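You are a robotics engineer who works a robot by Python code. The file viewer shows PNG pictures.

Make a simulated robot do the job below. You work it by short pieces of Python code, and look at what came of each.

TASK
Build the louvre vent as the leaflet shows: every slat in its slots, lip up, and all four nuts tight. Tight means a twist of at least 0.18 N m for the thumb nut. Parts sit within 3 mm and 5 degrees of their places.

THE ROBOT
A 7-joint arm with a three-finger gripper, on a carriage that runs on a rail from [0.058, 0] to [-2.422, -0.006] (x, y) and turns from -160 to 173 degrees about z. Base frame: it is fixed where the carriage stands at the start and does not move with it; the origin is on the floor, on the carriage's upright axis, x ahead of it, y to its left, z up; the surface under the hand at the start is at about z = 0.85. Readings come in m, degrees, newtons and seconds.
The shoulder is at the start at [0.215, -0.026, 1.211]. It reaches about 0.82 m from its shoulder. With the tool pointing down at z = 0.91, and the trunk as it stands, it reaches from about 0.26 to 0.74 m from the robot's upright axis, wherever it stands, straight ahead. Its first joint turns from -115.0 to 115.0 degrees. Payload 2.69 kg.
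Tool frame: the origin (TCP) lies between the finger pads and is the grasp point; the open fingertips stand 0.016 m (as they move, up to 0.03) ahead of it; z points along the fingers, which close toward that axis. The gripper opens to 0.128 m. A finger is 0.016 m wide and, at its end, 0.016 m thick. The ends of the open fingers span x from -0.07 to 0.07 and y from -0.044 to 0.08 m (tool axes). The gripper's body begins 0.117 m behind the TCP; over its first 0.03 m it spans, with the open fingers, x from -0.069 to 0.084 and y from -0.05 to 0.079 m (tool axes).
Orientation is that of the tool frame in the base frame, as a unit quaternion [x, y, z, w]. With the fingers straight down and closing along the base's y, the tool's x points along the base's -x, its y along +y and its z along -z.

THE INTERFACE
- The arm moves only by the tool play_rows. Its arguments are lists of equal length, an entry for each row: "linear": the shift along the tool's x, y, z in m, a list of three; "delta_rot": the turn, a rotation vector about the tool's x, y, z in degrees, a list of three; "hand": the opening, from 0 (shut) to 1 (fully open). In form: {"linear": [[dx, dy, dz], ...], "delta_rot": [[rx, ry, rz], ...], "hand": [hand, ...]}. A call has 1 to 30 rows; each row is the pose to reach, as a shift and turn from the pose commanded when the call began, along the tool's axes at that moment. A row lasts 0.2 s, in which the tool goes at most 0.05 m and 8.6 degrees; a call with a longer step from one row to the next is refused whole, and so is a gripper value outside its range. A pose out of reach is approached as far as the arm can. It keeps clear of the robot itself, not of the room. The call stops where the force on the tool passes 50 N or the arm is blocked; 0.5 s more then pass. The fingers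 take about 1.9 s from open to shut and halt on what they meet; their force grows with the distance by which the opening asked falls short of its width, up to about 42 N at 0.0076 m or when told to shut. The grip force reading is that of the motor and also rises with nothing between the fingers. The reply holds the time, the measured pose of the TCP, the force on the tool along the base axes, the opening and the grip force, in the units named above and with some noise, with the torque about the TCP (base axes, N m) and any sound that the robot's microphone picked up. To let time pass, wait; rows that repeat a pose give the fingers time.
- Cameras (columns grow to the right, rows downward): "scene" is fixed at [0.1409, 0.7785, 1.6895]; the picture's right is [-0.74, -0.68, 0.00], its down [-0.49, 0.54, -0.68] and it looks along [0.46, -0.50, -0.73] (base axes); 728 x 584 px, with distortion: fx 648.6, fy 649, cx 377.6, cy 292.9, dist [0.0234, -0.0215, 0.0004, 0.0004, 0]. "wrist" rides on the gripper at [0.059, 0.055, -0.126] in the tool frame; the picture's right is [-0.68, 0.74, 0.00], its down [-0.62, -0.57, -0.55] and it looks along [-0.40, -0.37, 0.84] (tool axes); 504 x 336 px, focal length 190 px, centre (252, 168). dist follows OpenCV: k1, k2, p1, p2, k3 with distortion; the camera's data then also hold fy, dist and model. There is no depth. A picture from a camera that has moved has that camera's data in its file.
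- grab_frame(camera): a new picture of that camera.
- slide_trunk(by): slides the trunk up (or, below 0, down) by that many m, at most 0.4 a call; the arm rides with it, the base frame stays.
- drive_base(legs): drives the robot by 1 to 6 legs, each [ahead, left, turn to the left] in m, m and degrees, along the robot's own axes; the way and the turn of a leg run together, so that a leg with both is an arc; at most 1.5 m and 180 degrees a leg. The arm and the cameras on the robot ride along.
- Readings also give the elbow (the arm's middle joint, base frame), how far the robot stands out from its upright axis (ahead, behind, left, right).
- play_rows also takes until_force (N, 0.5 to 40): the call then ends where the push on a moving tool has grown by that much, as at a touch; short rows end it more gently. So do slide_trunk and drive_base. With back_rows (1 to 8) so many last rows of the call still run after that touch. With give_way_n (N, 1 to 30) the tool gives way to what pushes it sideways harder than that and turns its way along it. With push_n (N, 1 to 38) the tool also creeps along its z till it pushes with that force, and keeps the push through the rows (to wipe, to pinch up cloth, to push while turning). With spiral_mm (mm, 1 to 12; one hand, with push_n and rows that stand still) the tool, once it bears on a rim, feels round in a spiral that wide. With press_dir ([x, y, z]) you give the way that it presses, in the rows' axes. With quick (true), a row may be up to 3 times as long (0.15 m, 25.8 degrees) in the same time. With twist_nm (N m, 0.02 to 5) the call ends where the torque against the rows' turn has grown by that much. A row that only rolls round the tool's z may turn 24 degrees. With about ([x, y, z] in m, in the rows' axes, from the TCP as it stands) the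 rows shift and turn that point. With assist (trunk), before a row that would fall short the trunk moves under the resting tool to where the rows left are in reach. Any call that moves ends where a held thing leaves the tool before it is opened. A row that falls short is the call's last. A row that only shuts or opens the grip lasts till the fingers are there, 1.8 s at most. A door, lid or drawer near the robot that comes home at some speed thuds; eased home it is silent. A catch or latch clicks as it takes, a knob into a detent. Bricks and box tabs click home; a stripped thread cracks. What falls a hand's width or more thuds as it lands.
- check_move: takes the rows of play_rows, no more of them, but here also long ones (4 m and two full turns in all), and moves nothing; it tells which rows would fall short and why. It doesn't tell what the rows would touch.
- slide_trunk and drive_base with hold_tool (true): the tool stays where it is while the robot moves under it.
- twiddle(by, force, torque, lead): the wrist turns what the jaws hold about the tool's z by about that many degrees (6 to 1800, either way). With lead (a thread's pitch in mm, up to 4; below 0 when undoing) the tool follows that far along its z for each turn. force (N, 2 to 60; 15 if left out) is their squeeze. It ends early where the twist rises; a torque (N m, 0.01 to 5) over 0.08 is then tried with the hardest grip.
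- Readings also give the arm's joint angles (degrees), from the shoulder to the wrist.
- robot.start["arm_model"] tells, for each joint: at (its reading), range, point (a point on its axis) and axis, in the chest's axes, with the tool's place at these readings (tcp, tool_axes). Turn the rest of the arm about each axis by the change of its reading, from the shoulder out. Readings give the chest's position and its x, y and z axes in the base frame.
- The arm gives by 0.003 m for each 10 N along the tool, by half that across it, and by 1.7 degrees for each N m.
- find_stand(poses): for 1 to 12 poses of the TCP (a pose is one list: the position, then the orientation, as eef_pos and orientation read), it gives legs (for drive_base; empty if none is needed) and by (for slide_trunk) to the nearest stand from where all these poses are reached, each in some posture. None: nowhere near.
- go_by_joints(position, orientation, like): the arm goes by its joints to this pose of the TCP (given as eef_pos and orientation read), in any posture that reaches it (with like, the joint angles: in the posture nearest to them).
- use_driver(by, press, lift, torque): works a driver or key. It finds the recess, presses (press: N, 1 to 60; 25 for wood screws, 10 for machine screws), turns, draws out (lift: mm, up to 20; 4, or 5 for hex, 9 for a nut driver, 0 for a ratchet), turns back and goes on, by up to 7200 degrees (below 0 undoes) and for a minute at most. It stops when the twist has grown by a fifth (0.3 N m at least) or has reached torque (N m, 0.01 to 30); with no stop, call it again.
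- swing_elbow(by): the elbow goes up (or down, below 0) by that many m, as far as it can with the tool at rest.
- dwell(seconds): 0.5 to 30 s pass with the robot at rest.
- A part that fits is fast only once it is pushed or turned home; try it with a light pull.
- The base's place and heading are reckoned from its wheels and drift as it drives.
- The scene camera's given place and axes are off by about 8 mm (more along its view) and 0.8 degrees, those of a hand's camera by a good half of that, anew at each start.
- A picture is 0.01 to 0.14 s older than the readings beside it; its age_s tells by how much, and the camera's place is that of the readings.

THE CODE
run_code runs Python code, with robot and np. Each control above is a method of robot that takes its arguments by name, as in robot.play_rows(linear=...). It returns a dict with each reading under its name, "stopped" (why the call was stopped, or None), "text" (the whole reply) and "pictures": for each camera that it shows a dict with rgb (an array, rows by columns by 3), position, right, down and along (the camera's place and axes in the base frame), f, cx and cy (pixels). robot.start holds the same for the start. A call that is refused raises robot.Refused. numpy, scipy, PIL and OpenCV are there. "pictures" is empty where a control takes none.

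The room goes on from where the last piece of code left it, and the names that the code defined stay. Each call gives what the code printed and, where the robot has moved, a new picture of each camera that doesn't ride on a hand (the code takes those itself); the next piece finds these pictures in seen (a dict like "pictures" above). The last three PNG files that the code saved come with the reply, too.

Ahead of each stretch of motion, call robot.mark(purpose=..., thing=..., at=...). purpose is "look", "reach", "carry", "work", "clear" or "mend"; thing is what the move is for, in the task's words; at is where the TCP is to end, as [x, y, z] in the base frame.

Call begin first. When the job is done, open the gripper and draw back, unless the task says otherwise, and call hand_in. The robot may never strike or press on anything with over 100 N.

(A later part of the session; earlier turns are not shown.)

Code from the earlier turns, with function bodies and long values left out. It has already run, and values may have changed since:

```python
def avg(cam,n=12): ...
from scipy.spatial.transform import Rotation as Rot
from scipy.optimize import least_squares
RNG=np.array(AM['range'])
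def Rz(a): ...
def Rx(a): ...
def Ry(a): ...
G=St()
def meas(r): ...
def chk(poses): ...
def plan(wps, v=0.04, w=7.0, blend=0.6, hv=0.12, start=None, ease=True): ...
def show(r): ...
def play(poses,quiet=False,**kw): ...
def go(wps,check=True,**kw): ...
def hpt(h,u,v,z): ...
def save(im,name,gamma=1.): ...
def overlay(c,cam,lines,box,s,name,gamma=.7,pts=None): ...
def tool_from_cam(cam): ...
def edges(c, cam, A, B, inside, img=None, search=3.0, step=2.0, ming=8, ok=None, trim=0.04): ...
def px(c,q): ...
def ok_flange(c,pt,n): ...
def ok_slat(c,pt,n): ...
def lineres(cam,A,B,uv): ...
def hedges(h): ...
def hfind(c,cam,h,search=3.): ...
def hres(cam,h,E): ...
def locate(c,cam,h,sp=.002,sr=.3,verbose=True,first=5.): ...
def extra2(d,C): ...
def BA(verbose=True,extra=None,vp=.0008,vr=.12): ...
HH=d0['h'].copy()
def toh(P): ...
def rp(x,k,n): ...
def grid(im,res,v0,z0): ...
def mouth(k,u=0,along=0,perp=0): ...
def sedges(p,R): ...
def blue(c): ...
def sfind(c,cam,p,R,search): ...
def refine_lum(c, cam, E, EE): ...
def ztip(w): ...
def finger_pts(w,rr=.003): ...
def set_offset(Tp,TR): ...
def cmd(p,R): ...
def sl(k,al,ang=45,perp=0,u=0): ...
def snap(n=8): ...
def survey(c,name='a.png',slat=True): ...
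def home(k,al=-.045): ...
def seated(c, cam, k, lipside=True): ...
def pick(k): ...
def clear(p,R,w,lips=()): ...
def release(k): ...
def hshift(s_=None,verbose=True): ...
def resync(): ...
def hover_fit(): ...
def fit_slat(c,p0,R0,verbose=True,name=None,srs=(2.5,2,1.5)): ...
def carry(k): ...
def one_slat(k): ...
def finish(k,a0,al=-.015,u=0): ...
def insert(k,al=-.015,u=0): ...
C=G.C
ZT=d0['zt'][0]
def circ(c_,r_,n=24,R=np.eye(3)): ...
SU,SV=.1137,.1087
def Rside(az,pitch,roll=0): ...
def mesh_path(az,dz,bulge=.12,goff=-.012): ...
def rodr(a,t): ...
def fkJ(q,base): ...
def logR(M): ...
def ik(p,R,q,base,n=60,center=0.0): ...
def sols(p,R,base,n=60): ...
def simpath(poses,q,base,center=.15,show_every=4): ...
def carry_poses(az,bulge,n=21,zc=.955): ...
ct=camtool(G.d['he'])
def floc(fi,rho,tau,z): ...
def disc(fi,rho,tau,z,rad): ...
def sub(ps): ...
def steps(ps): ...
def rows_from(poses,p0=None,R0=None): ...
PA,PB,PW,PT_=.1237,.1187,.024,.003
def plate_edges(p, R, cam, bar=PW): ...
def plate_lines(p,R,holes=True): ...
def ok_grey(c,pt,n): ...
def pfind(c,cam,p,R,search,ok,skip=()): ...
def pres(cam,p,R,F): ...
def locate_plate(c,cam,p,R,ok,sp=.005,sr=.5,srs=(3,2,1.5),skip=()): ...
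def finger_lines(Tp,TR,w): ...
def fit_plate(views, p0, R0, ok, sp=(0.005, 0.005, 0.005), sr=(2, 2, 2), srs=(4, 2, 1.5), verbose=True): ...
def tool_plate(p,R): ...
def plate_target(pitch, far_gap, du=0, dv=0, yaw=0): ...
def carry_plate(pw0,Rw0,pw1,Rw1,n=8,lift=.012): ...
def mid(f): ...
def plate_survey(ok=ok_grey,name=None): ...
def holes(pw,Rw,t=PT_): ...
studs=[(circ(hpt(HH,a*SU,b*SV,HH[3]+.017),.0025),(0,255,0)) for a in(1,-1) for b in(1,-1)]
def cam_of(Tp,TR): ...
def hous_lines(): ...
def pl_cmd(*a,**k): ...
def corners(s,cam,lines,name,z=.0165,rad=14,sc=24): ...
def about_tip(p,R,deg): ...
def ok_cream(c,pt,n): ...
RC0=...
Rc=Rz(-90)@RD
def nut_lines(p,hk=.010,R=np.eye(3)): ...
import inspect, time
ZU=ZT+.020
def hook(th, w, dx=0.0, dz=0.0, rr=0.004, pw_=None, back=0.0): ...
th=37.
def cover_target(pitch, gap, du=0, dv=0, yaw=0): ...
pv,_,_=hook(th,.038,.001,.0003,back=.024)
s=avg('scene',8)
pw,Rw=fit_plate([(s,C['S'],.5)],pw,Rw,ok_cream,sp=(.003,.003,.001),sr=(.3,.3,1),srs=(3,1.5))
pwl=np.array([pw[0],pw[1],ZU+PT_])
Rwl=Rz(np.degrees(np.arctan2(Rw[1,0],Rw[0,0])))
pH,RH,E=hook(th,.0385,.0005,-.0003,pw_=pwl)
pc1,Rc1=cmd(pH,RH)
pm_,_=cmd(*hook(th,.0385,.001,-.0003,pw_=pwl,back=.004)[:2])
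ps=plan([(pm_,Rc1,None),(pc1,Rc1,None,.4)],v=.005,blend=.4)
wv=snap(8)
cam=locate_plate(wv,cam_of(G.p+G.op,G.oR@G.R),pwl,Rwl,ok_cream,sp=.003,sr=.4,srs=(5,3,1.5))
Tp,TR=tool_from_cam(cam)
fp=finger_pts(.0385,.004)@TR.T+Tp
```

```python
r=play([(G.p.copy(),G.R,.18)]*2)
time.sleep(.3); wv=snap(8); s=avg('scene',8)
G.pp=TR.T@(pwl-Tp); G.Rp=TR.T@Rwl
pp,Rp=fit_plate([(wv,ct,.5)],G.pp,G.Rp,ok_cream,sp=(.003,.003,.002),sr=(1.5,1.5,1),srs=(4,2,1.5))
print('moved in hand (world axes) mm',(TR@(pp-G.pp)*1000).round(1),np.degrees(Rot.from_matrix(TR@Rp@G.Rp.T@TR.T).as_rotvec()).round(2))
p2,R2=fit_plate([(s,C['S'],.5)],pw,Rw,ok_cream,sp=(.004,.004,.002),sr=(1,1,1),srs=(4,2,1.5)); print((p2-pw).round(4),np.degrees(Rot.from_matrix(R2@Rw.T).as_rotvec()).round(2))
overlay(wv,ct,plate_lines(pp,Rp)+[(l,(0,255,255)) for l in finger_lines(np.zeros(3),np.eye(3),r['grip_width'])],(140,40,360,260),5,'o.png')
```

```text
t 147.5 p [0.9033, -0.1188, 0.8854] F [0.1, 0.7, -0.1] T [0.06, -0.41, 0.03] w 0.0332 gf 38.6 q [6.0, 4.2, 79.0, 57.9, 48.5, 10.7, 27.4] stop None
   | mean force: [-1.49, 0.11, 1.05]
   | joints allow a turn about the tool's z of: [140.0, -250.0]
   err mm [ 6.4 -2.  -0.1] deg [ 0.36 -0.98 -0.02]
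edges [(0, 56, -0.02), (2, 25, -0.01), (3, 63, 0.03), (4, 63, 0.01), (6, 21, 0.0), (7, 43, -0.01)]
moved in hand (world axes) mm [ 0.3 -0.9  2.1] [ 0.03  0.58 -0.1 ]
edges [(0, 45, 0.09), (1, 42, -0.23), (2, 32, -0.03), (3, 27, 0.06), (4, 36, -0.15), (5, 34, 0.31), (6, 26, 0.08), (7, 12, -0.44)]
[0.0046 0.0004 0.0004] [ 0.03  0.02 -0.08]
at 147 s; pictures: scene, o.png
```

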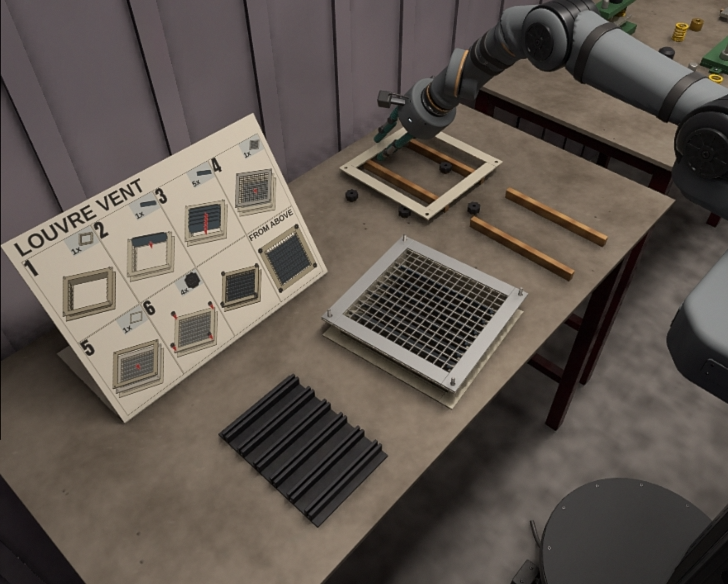

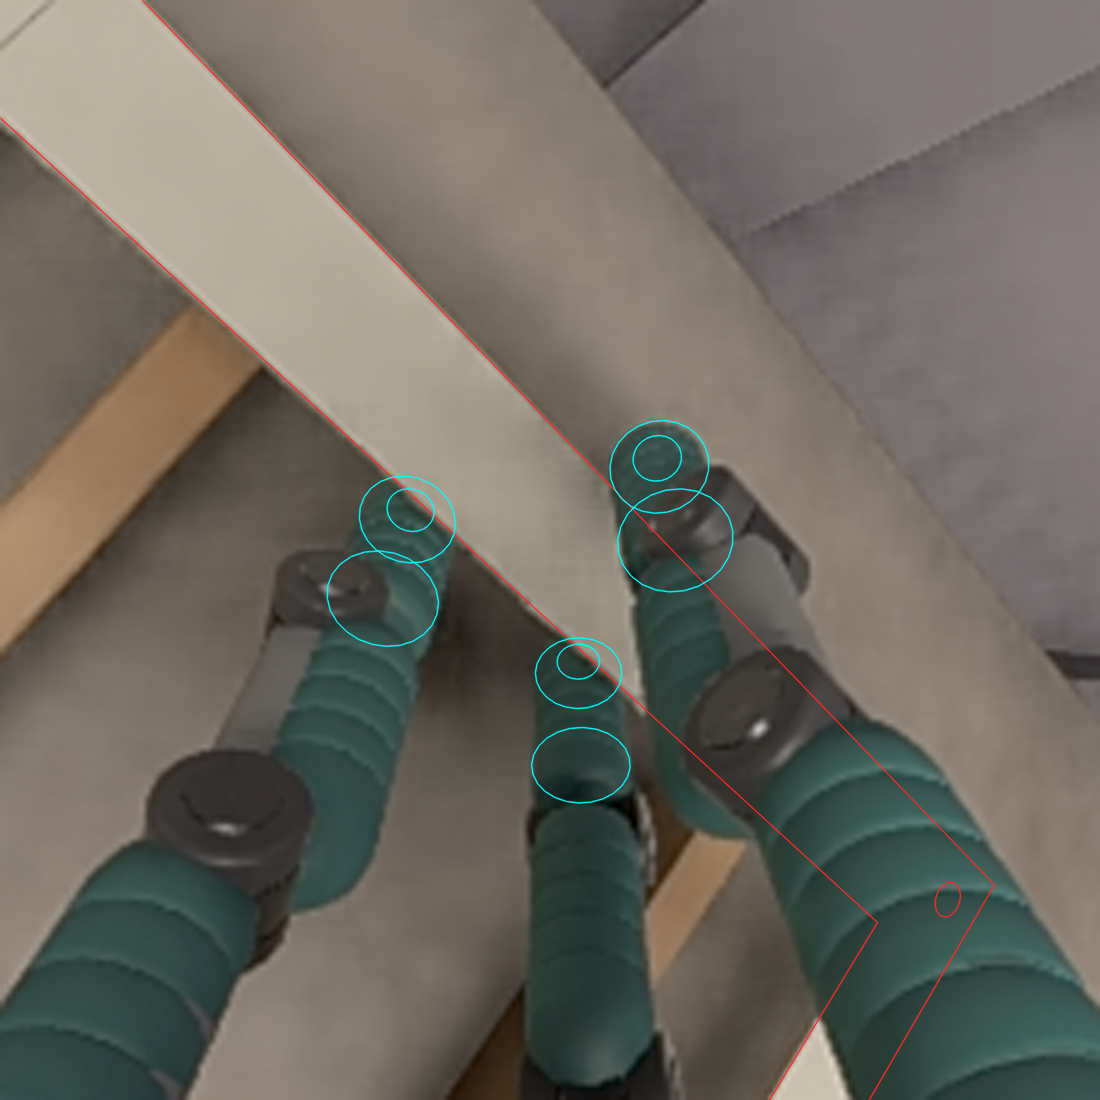

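```python
G.pp,G.Rp=pp,Rp
p1=G.p+[0,0,.022]; R1=Ry(1.5)@G.R
robot.mark(purpose='carry',thing='cover frame',at=p1.round(4).tolist())
r=play([(G.p.copy(),G.R,0.)]+plan([(p1,R1,0)],v=.006,start=(G.p,G.R,0)))
pp,Rp,p2,R2,wv,s=plate_survey(ok_cream)
print('world',p2,np.degrees(Rot.from_matrix(R2@Rwl.T).as_rotvec()).round(2),'slip',((pp-G.pp)*1000).round(1))
overlay(s,C['S'],plate_lines(p2,R2),(320,70,540,250),5,'o.png')
```

```text
t 149.2 p [0.9023, -0.1178, 0.9076] F [0.5, -0.4, -5.8] T [0.03, -0.6, -0.04] w 0.0332 gf 38.7 q [1.7, 9.6, 75.7, 57.5, 28.4, 15.9, 44.1] stop None
   | joints allow a turn about the tool's z of: [130.0, -250.0]
   err mm [ 5.4 -1.   0.1] deg [ 0.2  -0.27 -0.08]
edges [(0, 56, -0.06), (2, 25, 0.01), (3, 60, 0.1), (4, 63, 0.04), (6, 20, 0.05), (7, 41, -0.2)]
edges [(0, 45, -0.01), (1, 42, -0.28), (2, 33, 0.01), (3, 23, 0.16), (4, 36, 0.02), (5, 34, 0.48), (6, 27, -0.01), (7, 10, -0.8)]
in hand [-0.     -0.0778 -0.0455] [-0.11 -0.03  0.02]
world [ 0.8095 -0.117   0.9005] [-0.14  2.02 -0.14] slip [-0.  -0.2 -0.1]
at 149 s; pictures: scene, o.png
```

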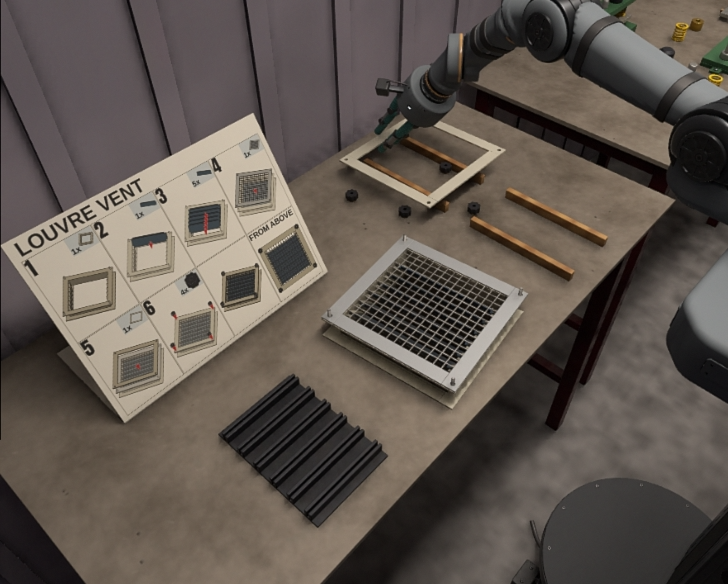

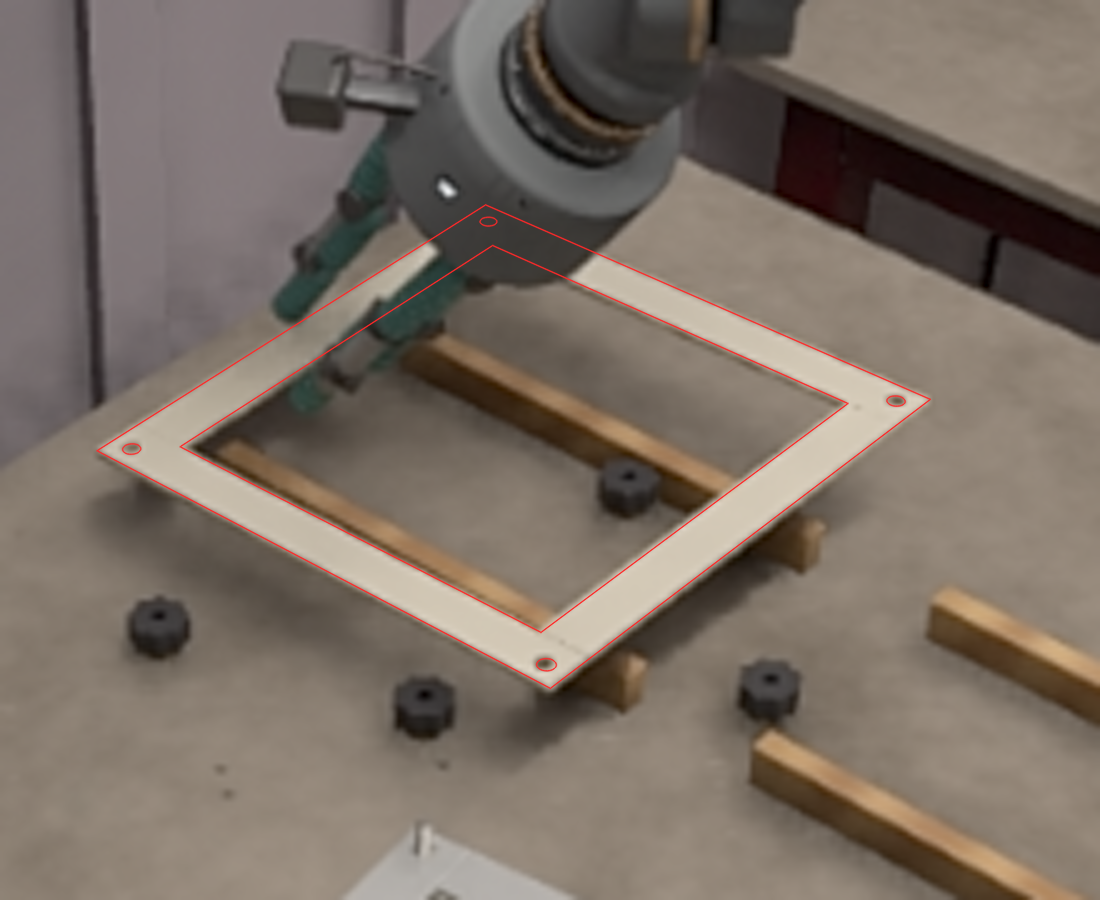

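```python
G.pp,G.Rp=pp,Rp
class K: pass
def rel(p2,R2): K.p=G.R.T@(p2-G.p); K.R=G.R.T@R2
def cv_cmd(p,R): Rt=R@K.R.T; return np.array(p)-Rt@K.p,Rt
rel(p2,R2)
pT,RT=cover_target(5.5,.026)
y0=np.degrees(np.arctan2(R2[1,0],R2[0,0])); print(y0)
wps=[]
for f,z,pit in [(0.03,.945,0),(.3,.968,1),(.6,.972,2.5),(.95,.962,4.5)]:
    c_=p2*(1-f)+pT*f; c_[2]=z
    wps.append((*cv_cmd(c_,Rz(y0*(1-f)+HH[2]*f)@Rx(-pit)),0,.6 if f<.1 else 1))
wps.append((*cv_cmd(pT,RT),0,.5))
ps=plan(wps,v=.028,w=5.5,blend=.9); print(len(ps),chk(sub(ps)))
for p,R,h in ps:
    cs=np.array([[a*PA,b*PB,-PT_] for a in(1,-1) for b in(1,-1)])@(R@K.R).T+p+R@K.p
    print(p.round(3),'low',cs[:,2].min().round(3),'xmax',cs[cs[:,0].argmax()].round(2))
```

```text
89.9121074881776
22 every row is in reach
[ 0.896 -0.116  0.914] low 0.899 xmax [0.93 0.01 0.9 ]
[ 0.894 -0.115  0.926] low 0.912 xmax [0.93 0.01 0.91]
[ 0.89  -0.112  0.94 ] low 0.926 xmax [0.93 0.01 0.93]
[ 0.881 -0.107  0.953] low 0.939 xmax [0.92 0.01 0.94]
[ 0.867 -0.097  0.961] low 0.947 xmax [0.92 0.02 0.95]
[ 0.848 -0.085  0.967] low 0.952 xmax [0.91 0.03 0.95]
[ 0.83  -0.073  0.973] low 0.957 xmax [0.9  0.03 0.96]
[ 0.811 -0.06   0.978] low 0.961 xmax [0.89 0.04 0.96]
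[ 0.789 -0.046  0.98 ] low 0.963 xmax [0.88 0.04 0.97]
[ 0.768 -0.033  0.982] low 0.963 xmax [0.86 0.05 0.97]
[ 0.745 -0.018  0.984] low 0.963 xmax [0.85 0.05 0.97]
[ 0.724 -0.005  0.985] low 0.963 xmax [0.83 0.06 0.97]
[0.701 0.01  0.985] low 0.962 xmax [0.82 0.06 0.97]
[0.679 0.025 0.984] low 0.961 xmax [0.8  0.07 0.97]
[0.657 0.041 0.983] low 0.958 xmax [0.78 0.07 0.97]
[0.635 0.056 0.982] low 0.956 xmax [0.76 0.08 0.97]
[0.613 0.071 0.981] low 0.953 xmax [0.74 0.08 0.97]
[0.592 0.086 0.979] low 0.95 xmax [0.72 0.09 0.97]
[0.576 0.098 0.974] low 0.944 xmax [0.7  0.09 0.96]
[0.565 0.106 0.967] low 0.936 xmax [0.69 0.09 0.96]
[0.559 0.11  0.961] low 0.929 xmax [0.69 0.09 0.95]
[0.556 0.113 0.957] low 0.925 xmax [0.68 0.1  0.95]
at 149 s; pictures: scene
```

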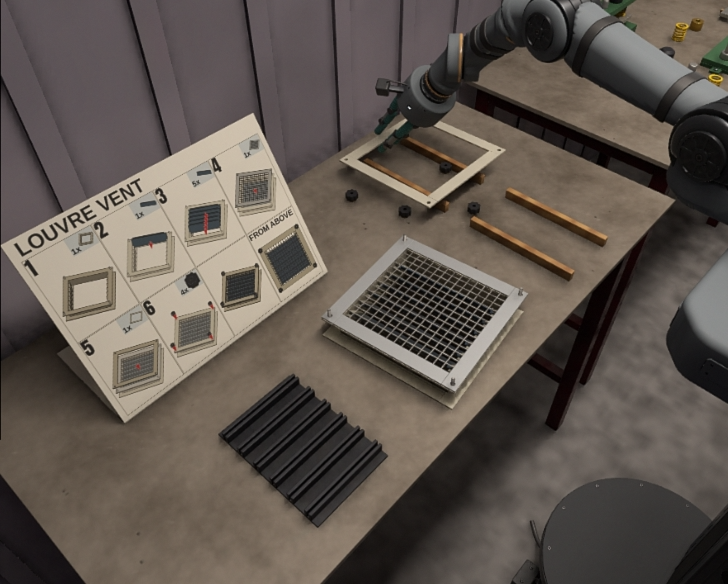

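```python
s_ref=avg('scene',16)
robot.mark(purpose='carry',thing='cover frame',at=cv_cmd(*cover_target(5.5,.001))[0].round(4).tolist())
r=play(ps)
time.sleep(.3); wv=snap(8); s=avg('scene',12)
pp,Rp=fit_plate([(wv,ct,.5)],G.pp,G.Rp,ok_cream,sp=(.002,.002,.001),sr=(1,1,1),srs=(3,1.5))
print('slip',((pp-G.pp)*1000).round(1),np.degrees(Rot.from_matrix(Rp@G.Rp.T).as_rotvec()).round(2))
p2,R2=fit_plate([(s,C['S'],.5)],G.p+G.R@K.p,G.R@K.R,ok_cream,sp=(.004,.004,.002),sr=(.6,.6,1),srs=(5,2.5,1.5))
e=holes(p2,R2)
overlay(s,C['S'],plate_lines(p2,R2),(300,190,560,420),4,'o.png'); save(wv['f32'],'w.png',.8)
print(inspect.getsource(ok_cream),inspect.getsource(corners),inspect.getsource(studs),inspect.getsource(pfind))
```

```text
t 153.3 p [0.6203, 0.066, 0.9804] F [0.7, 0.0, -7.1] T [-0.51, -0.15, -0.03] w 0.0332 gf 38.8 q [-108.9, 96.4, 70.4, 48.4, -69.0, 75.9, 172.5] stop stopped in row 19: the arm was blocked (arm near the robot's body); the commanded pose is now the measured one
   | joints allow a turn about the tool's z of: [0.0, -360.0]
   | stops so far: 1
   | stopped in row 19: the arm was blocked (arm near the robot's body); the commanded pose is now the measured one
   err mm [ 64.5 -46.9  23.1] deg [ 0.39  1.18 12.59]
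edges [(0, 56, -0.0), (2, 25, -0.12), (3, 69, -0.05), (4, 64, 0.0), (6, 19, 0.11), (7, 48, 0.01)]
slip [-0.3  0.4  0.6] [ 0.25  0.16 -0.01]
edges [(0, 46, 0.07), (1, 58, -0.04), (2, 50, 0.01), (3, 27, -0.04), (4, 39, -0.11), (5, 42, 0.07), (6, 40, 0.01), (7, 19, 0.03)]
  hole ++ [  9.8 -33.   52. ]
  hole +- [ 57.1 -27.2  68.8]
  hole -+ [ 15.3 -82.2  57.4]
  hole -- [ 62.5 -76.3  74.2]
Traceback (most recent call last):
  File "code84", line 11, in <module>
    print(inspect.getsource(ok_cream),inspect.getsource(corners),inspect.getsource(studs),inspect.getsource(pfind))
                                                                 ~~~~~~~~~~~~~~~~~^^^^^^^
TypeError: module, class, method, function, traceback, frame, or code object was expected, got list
at 153 s; pictures: scene, o.png, w.png
```

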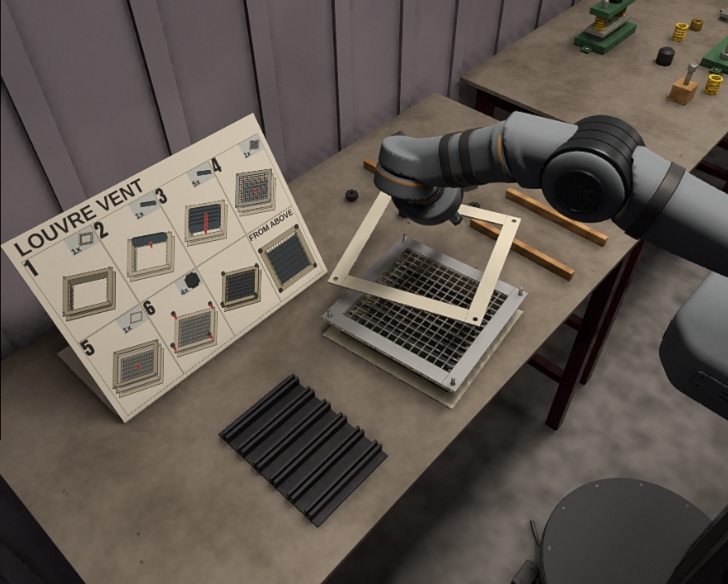

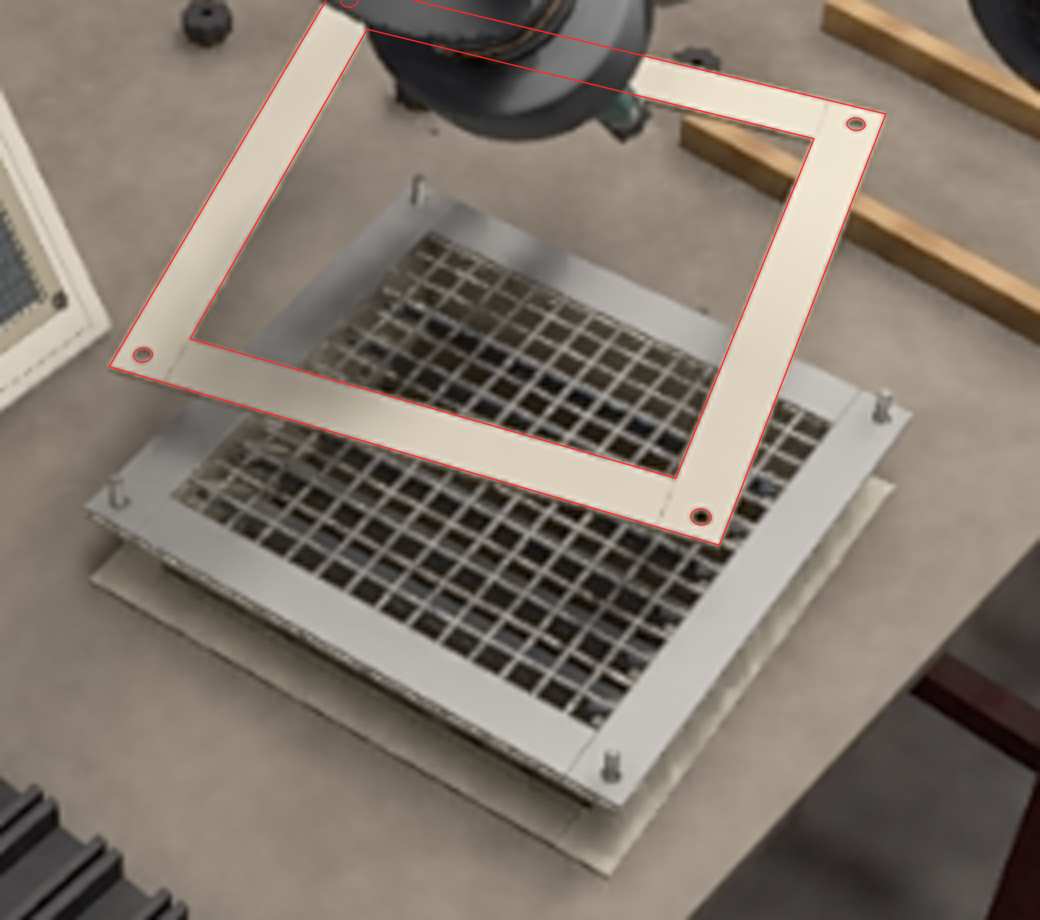

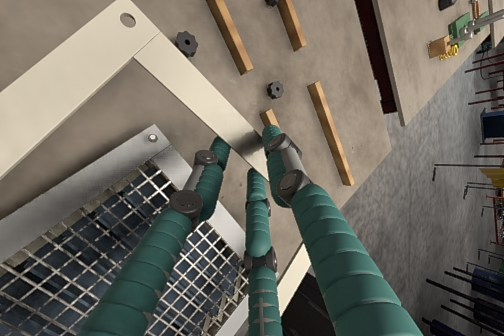

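```python
print(r['text'])
qn=np.array(r['joint angles']); base=(r['chest position'][0],np.degrees(np.arctan2(r['chest axes'][0][1],r['chest axes'][0][0])),r['chest position'][2]); print(base)
pf,Rf=cv_cmd(*cover_target(5.5,.001)); ph_,Rh_=cv_cmd(*cover_target(5.5,.026))
print(fkJ(qn,base)[0],fkJ(qn,base)[3].round(3))
from scipy.optimize import minimize
def best7(p,R,base,q):
    f=lambda q:(lambda o:np.r_[(o[0]-p)*1000,np.degrees(logR(R@o[1].T))*5])(fkJ(q,base))
    s_=least_squares(lambda x:np.r_[f(x),(x[6]-100)*.01,(x[0]-q[0])*.002],np.clip(q,RNG[:,0]+1,RNG[:,1]-1),bounds=(RNG[:,0],RNG[:,1]))
    return s_.x,np.abs(f(s_.x)).max()
for dz in(0,-.1,-.2,-.3,-.4):
    for hd in(0,30):
      for dx in (0,-.1):
        b=(base[0]+dx,base[1]+hd,base[2]+dz); q,e_=best7(pf,Rf,b,qn+[hd,0,0,0,0,0,0]); P_=fkJ(q,b)[3]
        print(dz,hd,dx,q.round(0),round(e_,1),'sh',P_[2].round(2),'el',P_[3].round(2))
```

```text
time_s: 153.3
eef_pos: [0.6203, 0.066, 0.9804]
orientation: [0.919, 0.162, 0.052, 0.357]
ft_force: [0.7, 0.0, -7.1]
wrist_torque: [-0.51, -0.15, -0.03]
grip_width: 0.0332
grasp_force: 38.8
joint angles: [-108.9, 96.4, 70.4, 48.4, -69.0, 75.9, 172.5]
elbow: [0.3424, 0.2032, 1.2688]
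joints allow a turn about the tool's z of: [0.0, -360.0]
trunk travel left (down, up): [-0.824, 0.166]
robot x, y, heading: [0.0472, -0.0042, -1.7]
stands out: [0.629, 2.686, 0.312, 0.218]
chest position: [0.0529, -0.0004, 1.2072]
chest axes: [[0.9997, -0.026, -0.0012], [0.026, 0.9997, 0.0005], [0.0012, -0.0005, 1.0]]
stops so far: 1
stopped in row 19: the arm was blocked (arm near the robot's body); the commanded pose is now the measured one
(0.0529, np.float64(-1.4898014656576886), 1.2072)
[0.6195 0.0663 0.9816] [[ 0.113 -0.001  1.107]
 [ 0.066  0.149  1.187]
 [ 0.066  0.149  1.207]
 [ 0.343  0.203  1.27 ]
 [ 0.424  0.218  1.265]
 [ 0.56   0.245  1.189]
 [ 0.575  0.2    1.137]]
0 0 0 [-112.   92.   86.   26.  -73.  100.  172.] 8.4 sh [0.06 0.15 1.21] el [0.33 0.24 1.19]
0 0 -0.1 [-82.  64.  97.   2. -78. 110. 158.] 0.0 sh [0.04 0.15 1.21] el [0.31 0.23 1.14]
0 30 0 [-89. 102.  97.   2. -77. 108. 157.] 0.0 sh [0.03 0.17 1.21] el [0.31 0.24 1.14]
0 30 -0.1 [-53.  68.  97.   2. -76. 106. 157.] 0.0 sh [0.03 0.18 1.21] el [0.3  0.25 1.14]
-0.1 0 0 [-112.   92.   66.   45.  -72.   99.  172.] 3.3 sh [0.06 0.15 1.11] el [0.32 0.23 1.19]
-0.1 0 -0.1 [-84.  66.  86.   2. -85. 122. 144.] 0.0 sh [0.03 0.15 1.11] el [0.31 0.24 1.09]
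-0.1 30 0 [-90. 104.  86.   2. -84. 120. 143.] 0.0 sh [0.03 0.17 1.11] el [0.31 0.24 1.09]
-0.1 30 -0.1 [-54.  70.  86.   2. -83. 118. 143.] 0.0 sh [0.03 0.18 1.11] el [0.31 0.25 1.09]
-0.2 0 0 [-112.   92.   59.   36.  -80.  115.  153.] 0.0 sh [0.06 0.15 1.01] el [0.31 0.23 1.12]
-0.2 0 -0.1 [-77.  58.  75.   2. -96. 136. 127.] 0.0 sh [0.05 0.15 1.01] el [0.32 0.24 1.05]
-0.2 30 0 [-84.  98.  75.   2. -93. 133. 127.] 0.0 sh [0.04 0.17 1.01] el [0.32 0.25 1.05]
-0.2 30 -0.1 [-48.  62.  75.   2. -92. 132. 127.] 0.0 sh [0.04 0.18 1.01] el [0.32 0.25 1.05]
-0.3 0 0 [-100.   80.   63.    2. -115.  156.  103.] 0.0 sh [0.09 0.15 0.91] el [0.35 0.24 1.01]
-0.3 0 -0.1 [ -59.   36.   63.    3. -120.  161.  100.] 0.0 sh [0.1  0.13 0.91] el [0.35 0.23 1.01]
-0.3 30 0 [ -71.   85.   63.    2. -108.  149.  106.] 0.0 sh [0.08 0.18 0.91] el [0.34 0.25 1.01]
-0.3 30 -0.1 [ -31.   42.   63.    2. -112.  154.  104.] 0.0 sh [0.09 0.16 0.91] el [0.35 0.24 1.01]
-0.4 0 0 [ -75.   51.   39.   27. -121.  163.  100.] 0.0 sh [0.16 0.15 0.81] el [0.35 0.23 1.01]
-0.4 0 -0.1 [ -38.    8.   42.   25. -123.  164.  104.] 12.7 sh [0.14 0.09 0.81] el [0.33 0.2  1.  ]
-0.4 30 0 [ -47.   58.   41.   22. -116.  157.  100.] 0.0 sh [0.14 0.18 0.81] el [0.35 0.25 1.  ]
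-0.4 30 -0.1 [  -4.    6.   42.   23. -123.  164.  101.] 9.5 sh [0.14 0.11 0.81] el [0.33 0.21 1.  ]
at 153 s; pictures: none, as the robot has not moved
```

```python
G.p_keep=G.p.copy()
psr=plan([(ph_+[0,0,.008],Rh_,0),(pf,Rf,0)],v=.015,w=3.)
print(chk(psr))
print(robot.find_stand(poses=[list(pf)+list(Rot.from_matrix(Rf).as_quat())])['text'])
def ik_q1(p,R,base,q,q1):
    f=lambda x:(lambda o:np.r_[(o[0]-p)*1000,np.degrees(logR(R@o[1].T))*5])(fkJ(np.r_[q1,x],base))
    s_=least_squares(f,q[1:]); return np.r_[q1,s_.x],np.abs(s_.fun).max()
for dz in(-.1,-.15,-.2,-.25,-.3):
    for dx in (0,-.08,-.16):
        b=(base[0]+dx,base[1],base[2]+dz); q=qn.copy(); o=[]
        for q1 in(-100,-85,-70,-55,-40,-20):
            q,e_=ik_q1(pf,Rf,b,q,q1); o.append('%d:(q4 %d q5 %d q6 %d q7 %d)'%(q1,q[3],q[4],q[5],q[6]) if e_<.5 else '%d:-'%q1)
            if e_>.5: q=qn.copy()
        print(dz,dx,' '.join(o))
```

```text
would fall short: row 2, 3, 4, 5, 6, 7, 8, 9 (row 2: the arm would meet the robot's body; short by 0.01 m and 2.0 degrees; another posture of the arm reaches the last pose; with assist the robot looks for a place from which the rows are in reach)
legs: [[0.0, 0.0, -30.0]]
by: 0.0
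-0.1 0 -100:(q4 69 q5 -69 q6 85 q7 187) -85:(q4 86 q5 -68 q6 78 q7 197) -70:(q4 97 q5 -67 q6 75 q7 206) -55:(q4 105 q5 -66 q6 74 q7 212) -40:(q4 108 q5 -63 q6 75 q7 215) -20:(q4 105 q5 -59 q6 80 q7 216)
-0.1 -0.08 -100:- -85:(q4 47 q5 -71 q6 96 q7 173) -70:(q4 68 q5 -69 q6 87 q7 187) -55:(q4 80 q5 -67 q6 83 q7 195) -40:(q4 85 q5 -66 q6 84 q7 200) -20:(q4 84 q5 -64 q6 89 q7 202)
-0.1 -0.16 -100:- -85:- -70:- -55:(q4 33 q5 -75 q6 106 q7 165) -40:(q4 49 q5 -71 q6 100 q7 177) -20:(q4 50 q5 -71 q6 105 q7 179)
-0.15 0 -100:(q4 66 q5 -70 q6 92 q7 178) -85:(q4 83 q5 -69 q6 85 q7 189) -70:(q4 95 q5 -67 q6 82 q7 196) -55:(q4 103 q5 -66 q6 82 q7 202) -40:(q4 106 q5 -63 q6 84 q7 206) -20:(q4 103 q5 -61 q6 90 q7 207)
-0.15 -0.08 -100:- -85:(q4 42 q5 -74 q6 104 q7 164) -70:(q4 65 q5 -70 q6 94 q7 178) -55:(q4 77 q5 -69 q6 91 q7 186) -40:(q4 83 q5 -67 q6 92 q7 191) -20:(q4 81 q5 -66 q6 97 q7 193)
-0.15 -0.16 -100:- -85:- -70:- -55:(q4 21 q5 -82 q6 118 q7 151) -40:(q4 45 q5 -75 q6 109 q7 168) -20:(q4 46 q5 -76 q6 114 q7 170)
-0.2 0 -100:(q4 60 q5 -73 q6 101 q7 168) -85:(q4 78 q5 -70 q6 94 q7 179) -70:(q4 91 q5 -69 q6 91 q7 186) -55:(q4 98 q5 -67 q6 91 q7 192) -40:(q4 102 q5 -66 q6 94 q7 195) -20:(q4 99 q5 -64 q6 100 q7 197)
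-0.2 -0.08 -100:- -85:(q4 29 q5 -81 q6 117 q7 149) -70:(q4 59 q5 -74 q6 103 q7 168) -55:(q4 72 q5 -71 q6 100 q7 176) -40:(q4 78 q5 -70 q6 101 q7 181) -20:(q4 76 q5 -70 q6 107 q7 183)
-0.2 -0.16 -100:- -85:- -70:- -55:- -40:(q4 34 q5 -83 q6 121 q7 153) -20:(q4 35 q5 -84 q6 127 q7 155)
-0.25 0 -100:(q4 50 q5 -79 q6 113 q7 155) -85:(q4 71 q5 -74 q6 104 q7 167) -70:(q4 84 q5 -72 q6 101 q7 175) -55:(q4 92 q5 -71 q6 102 q7 180) -40:(q4 95 q5 -70 q6 105 q7 184) -20:(q4 92 q5 -70 q6 113 q7 186)
-0.25 -0.08 -100:- -85:- -70:(q4 48 q5 -80 q6 115 q7 154) -55:(q4 64 q5 -76 q6 111 q7 165) -40:(q4 70 q5 -75 q6 112 q7 170) -20:(q4 69 q5 -77 q6 119 q7 171)
-0.25 -0.16 -100:- -85:- -70:- -55:- -40:- -20:-
-0.3 0 -100:(q4 29 q5 -92 q6 132 q7 132) -85:(q4 59 q5 -81 q6 117 q7 153) -70:(q4 74 q5 -78 q6 113 q7 162) -55:(q4 83 q5 -77 q6 114 q7 167) -40:(q4 86 q5 -77 q6 118 q7 170) -20:(q4 83 q5 -79 q6 127 q7 171)
-0.3 -0.08 -100:- -85:- -70:(q4 25 q5 -96 q6 137 q7 128) -55:(q4 51 q5 -85 q6 125 q7 148) -40:(q4 59 q5 -84 q6 126 q7 154) -20:(q4 57 q5 -88 q6 134 q7 154)
-0.3 -0.16 -100:- -85:- -70:- -55:- -40:- -20:-
at 153 s; pictures: scene
```

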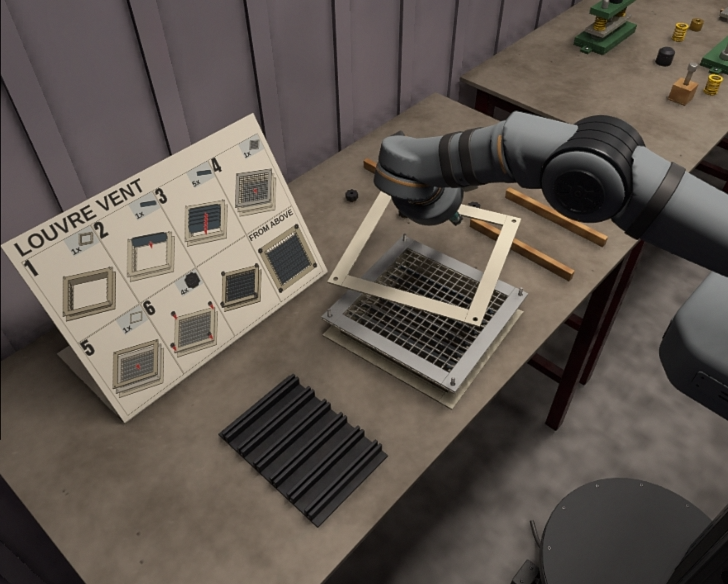

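```python
b=(base[0],base[1],base[2]-.32)
for q1 in(-85,-55,-20):
    q,e_=ik_q1(pf,Rf,b,qn,q1); print(q.round(0),round(e_,2),fkJ(q,b)[3][2:6].round(2).tolist())
robot.mark(purpose='mend',thing='cover frame',at=G.p.round(4).tolist())
r=robot.slide_trunk(by=-.32,hold_tool=True); G.last=r; print(r['text'])
G.p,G.R=meas(r)
```

```text
[-85.  63.  36.  54. -85. 123. 146.] 0.0 [[0.13, 0.16, 0.89], [0.31, 0.22, 1.1], [0.38, 0.25, 1.14], [0.53, 0.3, 1.14]]
[-55.  25.  21.  79. -80. 120. 162.] 0.0 [[0.21, 0.13, 0.89], [0.33, 0.19, 1.14], [0.4, 0.23, 1.16], [0.53, 0.3, 1.14]]
[-20. -25.  21.  79. -84. 134. 165.] 0.0 [[0.26, 0.05, 0.89], [0.36, 0.14, 1.14], [0.42, 0.2, 1.16], [0.53, 0.3, 1.14]]
time_s: 157.8
eef_pos: [0.6189, 0.0665, 0.9831]
orientation: [0.92, 0.164, 0.058, 0.351]
ft_force: [-0.6, -0.3, -5.8]
wrist_torque: [-0.55, -0.2, 0.0]
grip_width: 0.0332
grasp_force: 38.6
joint angles: [-102.3, 90.2, 51.6, 47.1, -70.0, 92.8, 150.8]
elbow: [0.326, 0.1984, 1.1902]
out of reach, approached as far as the arm can: row 1
trunk travel left (down, up): [-0.658, 0.332]
robot x, y, heading: [0.0471, -0.0042, -1.7]
stands out: [0.627, 2.686, 0.303, 0.218]
chest position: [0.0519, -0.0005, 1.0413]
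chest axes: [[0.9997, -0.0259, -0.0006], [0.0259, 0.9997, -0.0002], [0.0006, 0.0002, 1.0]]
stops so far: 1
at 158 s; pictures: scene
```

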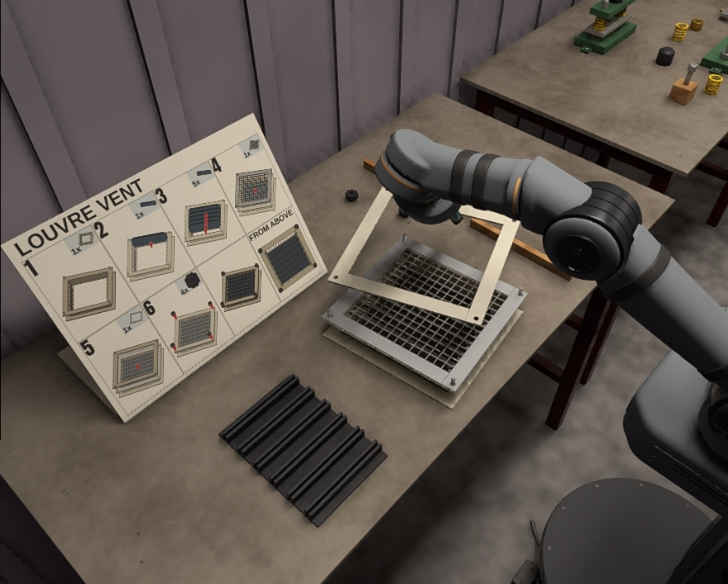

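```python
qn=np.array(r['joint angles']); base=(r['chest position'][0],-1.49,r['chest position'][2])
psr=plan([(ph_+[0,0,.008],Rh_,0),(pf,Rf,0)],v=.015,w=3.)
print(chk(psr))
for q1 in(-108,-104,-100,-90):
    q,e_=ik_q1(pf,Rf,base,qn,q1); print(q.round(0),round(e_,2))
# the same rows from a lower trunk: equal to a higher tool
for dz in (.05,.1,.15):
    print(dz,chk(plan([(G.p+[0,0,dz],G.R,0),(ph_+[0,0,.008+dz],Rh_,0),(pf+[0,0,dz],Rf,0)],v=.02,w=3.)))
for dx in (.05,.08,.12):
  for dz in (0,.05,.1):
    print('back',dx,dz,chk(plan([(G.p+[dx*.3,0,dz],G.R,0),(ph_+[dx,0,.008+dz],Rh_,0),(pf+[dx,0,dz],Rf,0)],v=.02,w=3.)))
```

```text
every row is in reach
[-108.   88.   56.   52.  -74.  102.  168.] 0.0
[-104.   84.   52.   59.  -73.   99.  172.] 0.0
[-100.   80.   50.   65.  -72.   96.  176.] 0.0
[-90.  69.  44.  77. -70.  90. 183.] 0.0
0.05 every row is in reach
0.1 every row is in reach
0.15 every row is in reach
back 0.05 0 every row is in reach
back 0.05 0.05 every row is in reach
back 0.05 0.1 every row is in reach
back 0.08 0 every row is in reach
back 0.08 0.05 every row is in reach
back 0.08 0.1 every row is in reach
back 0.12 0 every row is in reach
back 0.12 0.05 every row is in reach
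back 0.12 0.1 every row is in reach
at 158 s; pictures: scene
```

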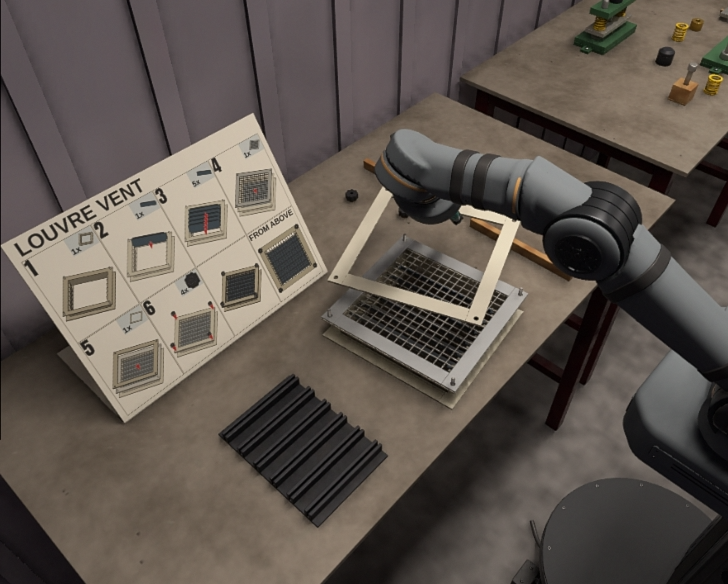

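```python
r=robot.slide_trunk(by=-.11,hold_tool=True); G.last=r; print(r['text'])
G.p,G.R=meas(r)
qn=np.array(r['joint angles']); base=(r['chest position'][0],-1.49,r['chest position'][2])
for q1 in(-100,-90,-80,-70):
    q,e_=ik_q1(pf,Rf,base,qn,q1); print(q.round(0),round(e_,2))
```

```text
time_s: 159.8
eef_pos: [0.6186, 0.065, 0.9836]
orientation: [0.92, 0.164, 0.058, 0.351]
ft_force: [0.0, -0.1, -6.3]
wrist_torque: [-0.54, -0.19, -0.02]
grip_width: 0.0332
grasp_force: 39.6
joint angles: [-102.3, 90.3, 51.8, 43.9, -70.8, 95.7, 147.5]
elbow: [0.3254, 0.1986, 1.1797]
out of reach, approached as far as the arm can: row 1
trunk travel left (down, up): [-0.648, 0.342]
robot x, y, heading: [0.0471, -0.0042, -1.7]
stands out: [0.627, 2.686, 0.304, 0.218]
chest position: [0.0524, -0.0006, 1.0312]
chest axes: [[0.9997, -0.0259, -0.0006], [0.0259, 0.9997, -0.0002], [0.0006, 0.0002, 1.0]]
stops so far: 1
[-100.   80.   49.   64.  -72.   97.  174.] 0.0
[-90.  69.  43.  76. -70.  92. 181.] 0.0
[-80.  58.  38.  86. -69.  89. 187.] 0.0
[-70.  45.  34.  93. -68.  87. 192.] 0.0
at 160 s; pictures: scene
```

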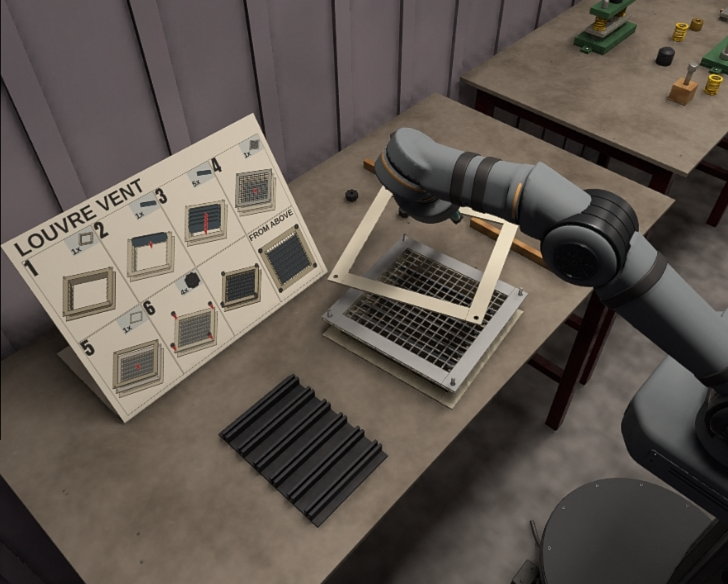

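```python
time.sleep(.3); s=avg('scene',12)
p2,R2=fit_plate([(s,C['S'],.5)],G.p+G.R@K.p,G.R@K.R,ok_cream,sp=(.004,.004,.002),sr=(.6,.6,1),srs=(5,2.5,1.5)); e=holes(p2,R2)
rel(p2,R2); pf,Rf=cv_cmd(*cover_target(5.5,.001))
for up in(.025,.05,.07,.09):
    for q1 in(-104,-102,-98):
        q,e_=ik_q1(pf+[0,0,up],Rf,base,qn,q1); print(up,q.round(0),round(e_,2))
print(G.p,pf)
```

```text
edges [(0, 48, 0.08), (1, 65, -0.03), (2, 47, -0.02), (4, 39, -0.14), (5, 41, 0.04), (6, 40, 0.0), (7, 19, -0.02)]
  hole ++ [  8.7 -32.3  58.3]
  hole +- [ 57.1 -26.3  73.8]
  hole -+ [ 14.4 -82.9  60.5]
  hole -- [ 62.8 -76.9  76.1]
0.025 [-104.   84.   50.   54.  -75.  105.  165.] 0.0
0.025 [-102.   82.   49.   57.  -74.  103.  167.] 0.0
0.025 [-98.  78.  46.  63. -73. 100. 170.] 0.0
0.05 [-104.   84.   50.   49.  -78.  111.  158.] 0.0
0.05 [-102.   82.   48.   53.  -77.  109.  161.] 0.0
0.05 [-98.  78.  45.  59. -75. 105. 164.] 0.0
0.07 [-104.   84.   50.   43.  -81.  116.  152.] 0.0
0.07 [-102.   82.   48.   48.  -80.  114.  155.] 0.0
0.07 [-98.  78.  44.  55. -78. 110. 159.] 0.0
0.09 [-104.   84.   52.   36.  -86.  123.  143.] 0.0
0.09 [-102.   82.   49.   41.  -83.  120.  147.] 0.0
0.09 [-98.  78.  45.  50. -81. 116. 153.] 0.0
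[0.6186 0.065  0.9836] [0.5571 0.1109 0.933 ]
at 160 s; pictures: none, as the robot has not moved
```

```python
robot.mark(purpose='carry',thing='cover frame',at=pf.round(4).tolist())
r=go([(pf+[0,0,.044],Rf,0)],v=.014,w=2.2,blend=.7)
print(r['chest position'])
def cover_survey(name='o.png',dz=0):
    time.sleep(.3); wv=snap(8); s=avg('scene',12)
    pp,Rp=fit_plate([(wv,ct,.5)],G.pp,G.Rp,ok_cream,sp=(.002,.002,.001),sr=(1,1,1),srs=(3,1.5))
    print('slip',((pp-G.pp)*1000).round(1),np.degrees(Rot.from_matrix(Rp@G.Rp.T).as_rotvec()).round(2))
    p2,R2=fit_plate([(s,C['S'],.5)],G.p+G.R@K.p,G.R@K.R,ok_cream,sp=(.004,.004,.002),sr=(.6,.6,1),srs=(5,2.5,1.5))
    e=holes(p2,R2)
    overlay(s,C['S'],plate_lines(p2,R2),(300,190,560,420),4,name); save(wv['f32'],'w.png',.8)
    return pp,Rp,p2,R2,wv,s
pp,Rp,p2,R2,wv,s=cover_survey()
```

```text
t 161.9 p [0.5579, 0.1116, 0.9803] F [0.3, -0.7, -5.8] T [-0.56, -0.04, -0.04] w 0.0332 gf 38.6 q [-104.9, 85.3, 51.2, 47.4, -78.3, 111.0, 157.7] stop None
   | joints allow a turn about the tool's z of: [50.0, -360.0]
   | stops so far: 1
   err mm [0.8 0.7 3.3] deg [-0.1   0.11  0.08]
[0.0525, -0.0006, 1.0312]
edges [(0, 56, 0.01), (2, 24, -0.09), (3, 70, -0.03), (4, 64, -0.01), (6, 19, 0.07), (7, 32, 0.1)]
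slip [-0.3  0.5  0.7] [ 0.24  0.15 -0.05]
edges [(0, 37, 0.09), (1, 50, -0.01), (2, 58, 0.01), (3, 13, -0.36), (4, 32, -0.12), (5, 34, -0.02), (6, 47, -0.02), (7, 19, 0.15)]
  hole ++ [-0.7  0.1 49.5]
  hole +- [-0.2  1.1 70.8]
  hole -+ [-0.7 -0.4 49.8]
  hole -- [-0.2  0.6 71. ]
at 162 s; pictures: scene, o.png, w.png
```

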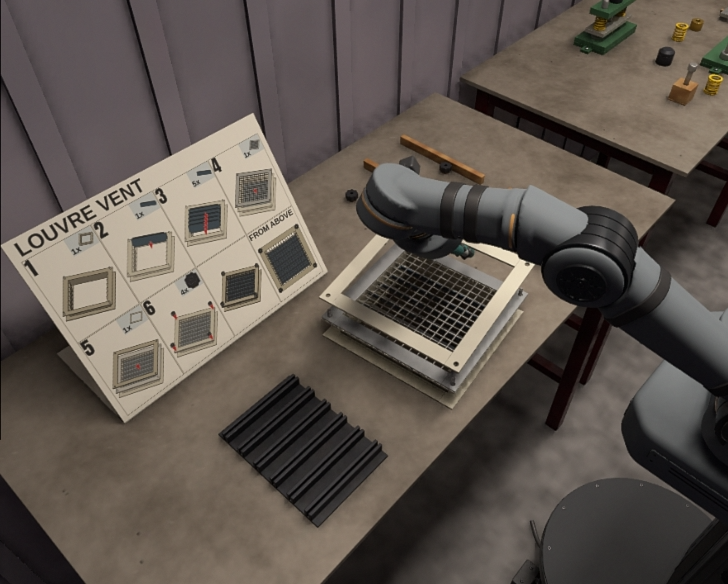

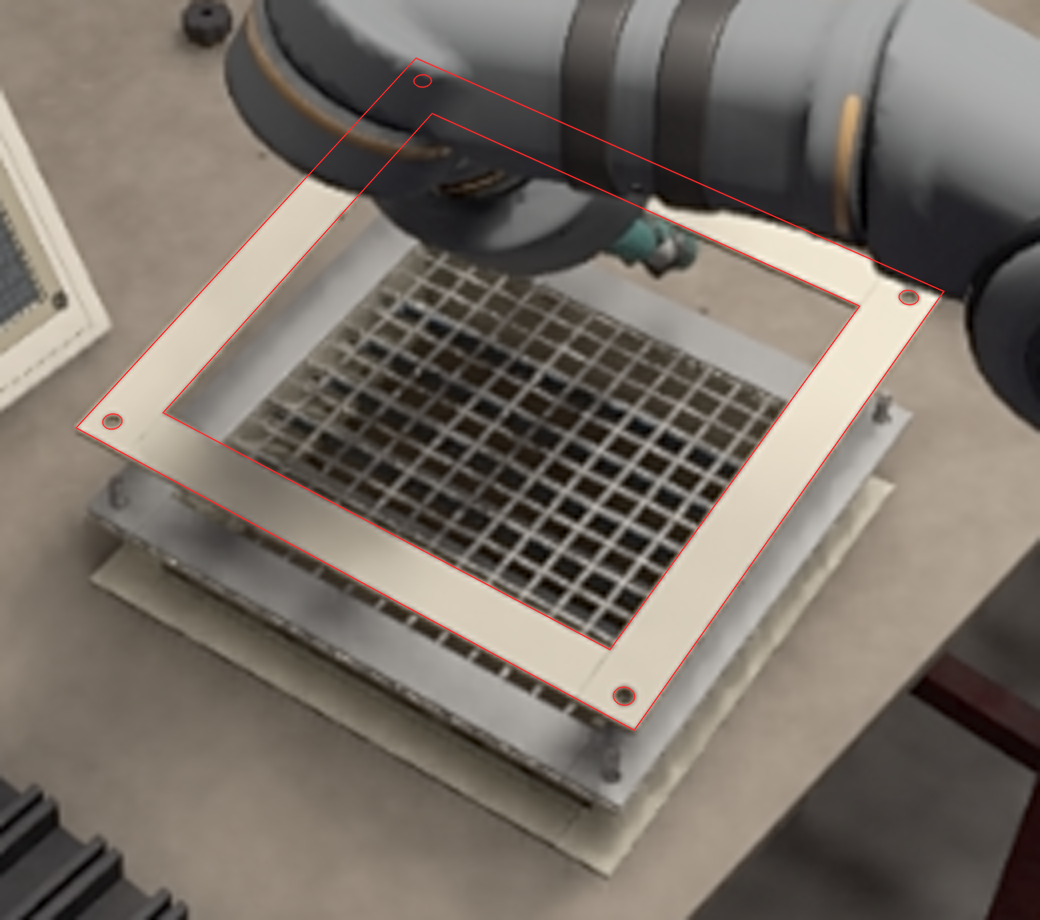

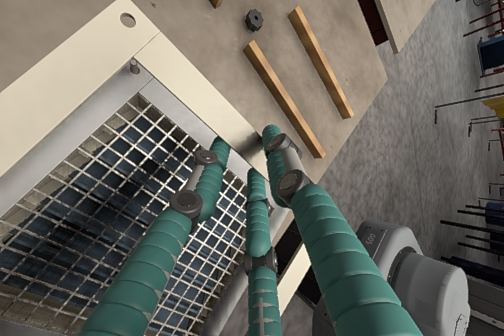

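```python
rel(p2,R2)
z0=r['chest position'][2]
r=robot.slide_trunk(by=-.028); G.last=r; show(r); print(r['chest position'][2]-z0)
G.p=G.p+[0,0,-.028]
pp,Rp,p2,R2,wv,s=cover_survey()
stl=[(circ(hpt(HH,a*SU,b*SV,HH[3]+z),.0025),(0,255,255)) for a in(1,-1) for b in(1,-1) for z in(.003,.0175)]
corners(s,C['S'],plate_lines(p2,R2)+stl,'c.png',z=.014,rad=18,sc=16)
Tp,TR=p2-R2@Rp.T@pp,R2@Rp.T
overlay(wv,cam_of(Tp,TR),plate_lines(p2,R2)+stl+[(l,(0,255,0)) for l in plate_lines(hpt(HH,0,0,HH[3]+.003),Rz(HH[2]),holes=False)],(0,0,330,336),3.5,'w.png')
```

```text
t 163.6 p [0.5578, 0.1105, 0.9622] F [-0.7, -0.3, -6.3] T [-0.53, -0.1, 0.02] w 0.0332 gf 38.5 q [-108.9, 89.4, 55.4, 42.5, -78.6, 111.6, 156.8] stop None
   | out of reach, approached as far as the arm can: row 1
   | stops so far: 1
-0.0016999999999998128
edges [(0, 57, 0.01), (2, 24, -0.08), (3, 70, -0.03), (4, 64, -0.0), (6, 19, 0.06), (7, 43, 0.08)]
slip [-0.3  0.4  0.7] [ 0.24  0.15 -0.06]
edges [(0, 36, 0.13), (1, 50, -0.06), (2, 54, -0.01), (3, 17, -0.23), (4, 30, -0.14), (5, 33, 0.16), (6, 41, -0.05)]
  hole ++ [ 1.1 -1.6 30.4]
  hole +- [ 5.2 -1.4 40.5]
  hole -+ [ 1.2 -6.2 25.2]
  hole -- [ 5.3 -5.9 35.3]
at 164 s; pictures: scene, o.png, c.png, w.png
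```

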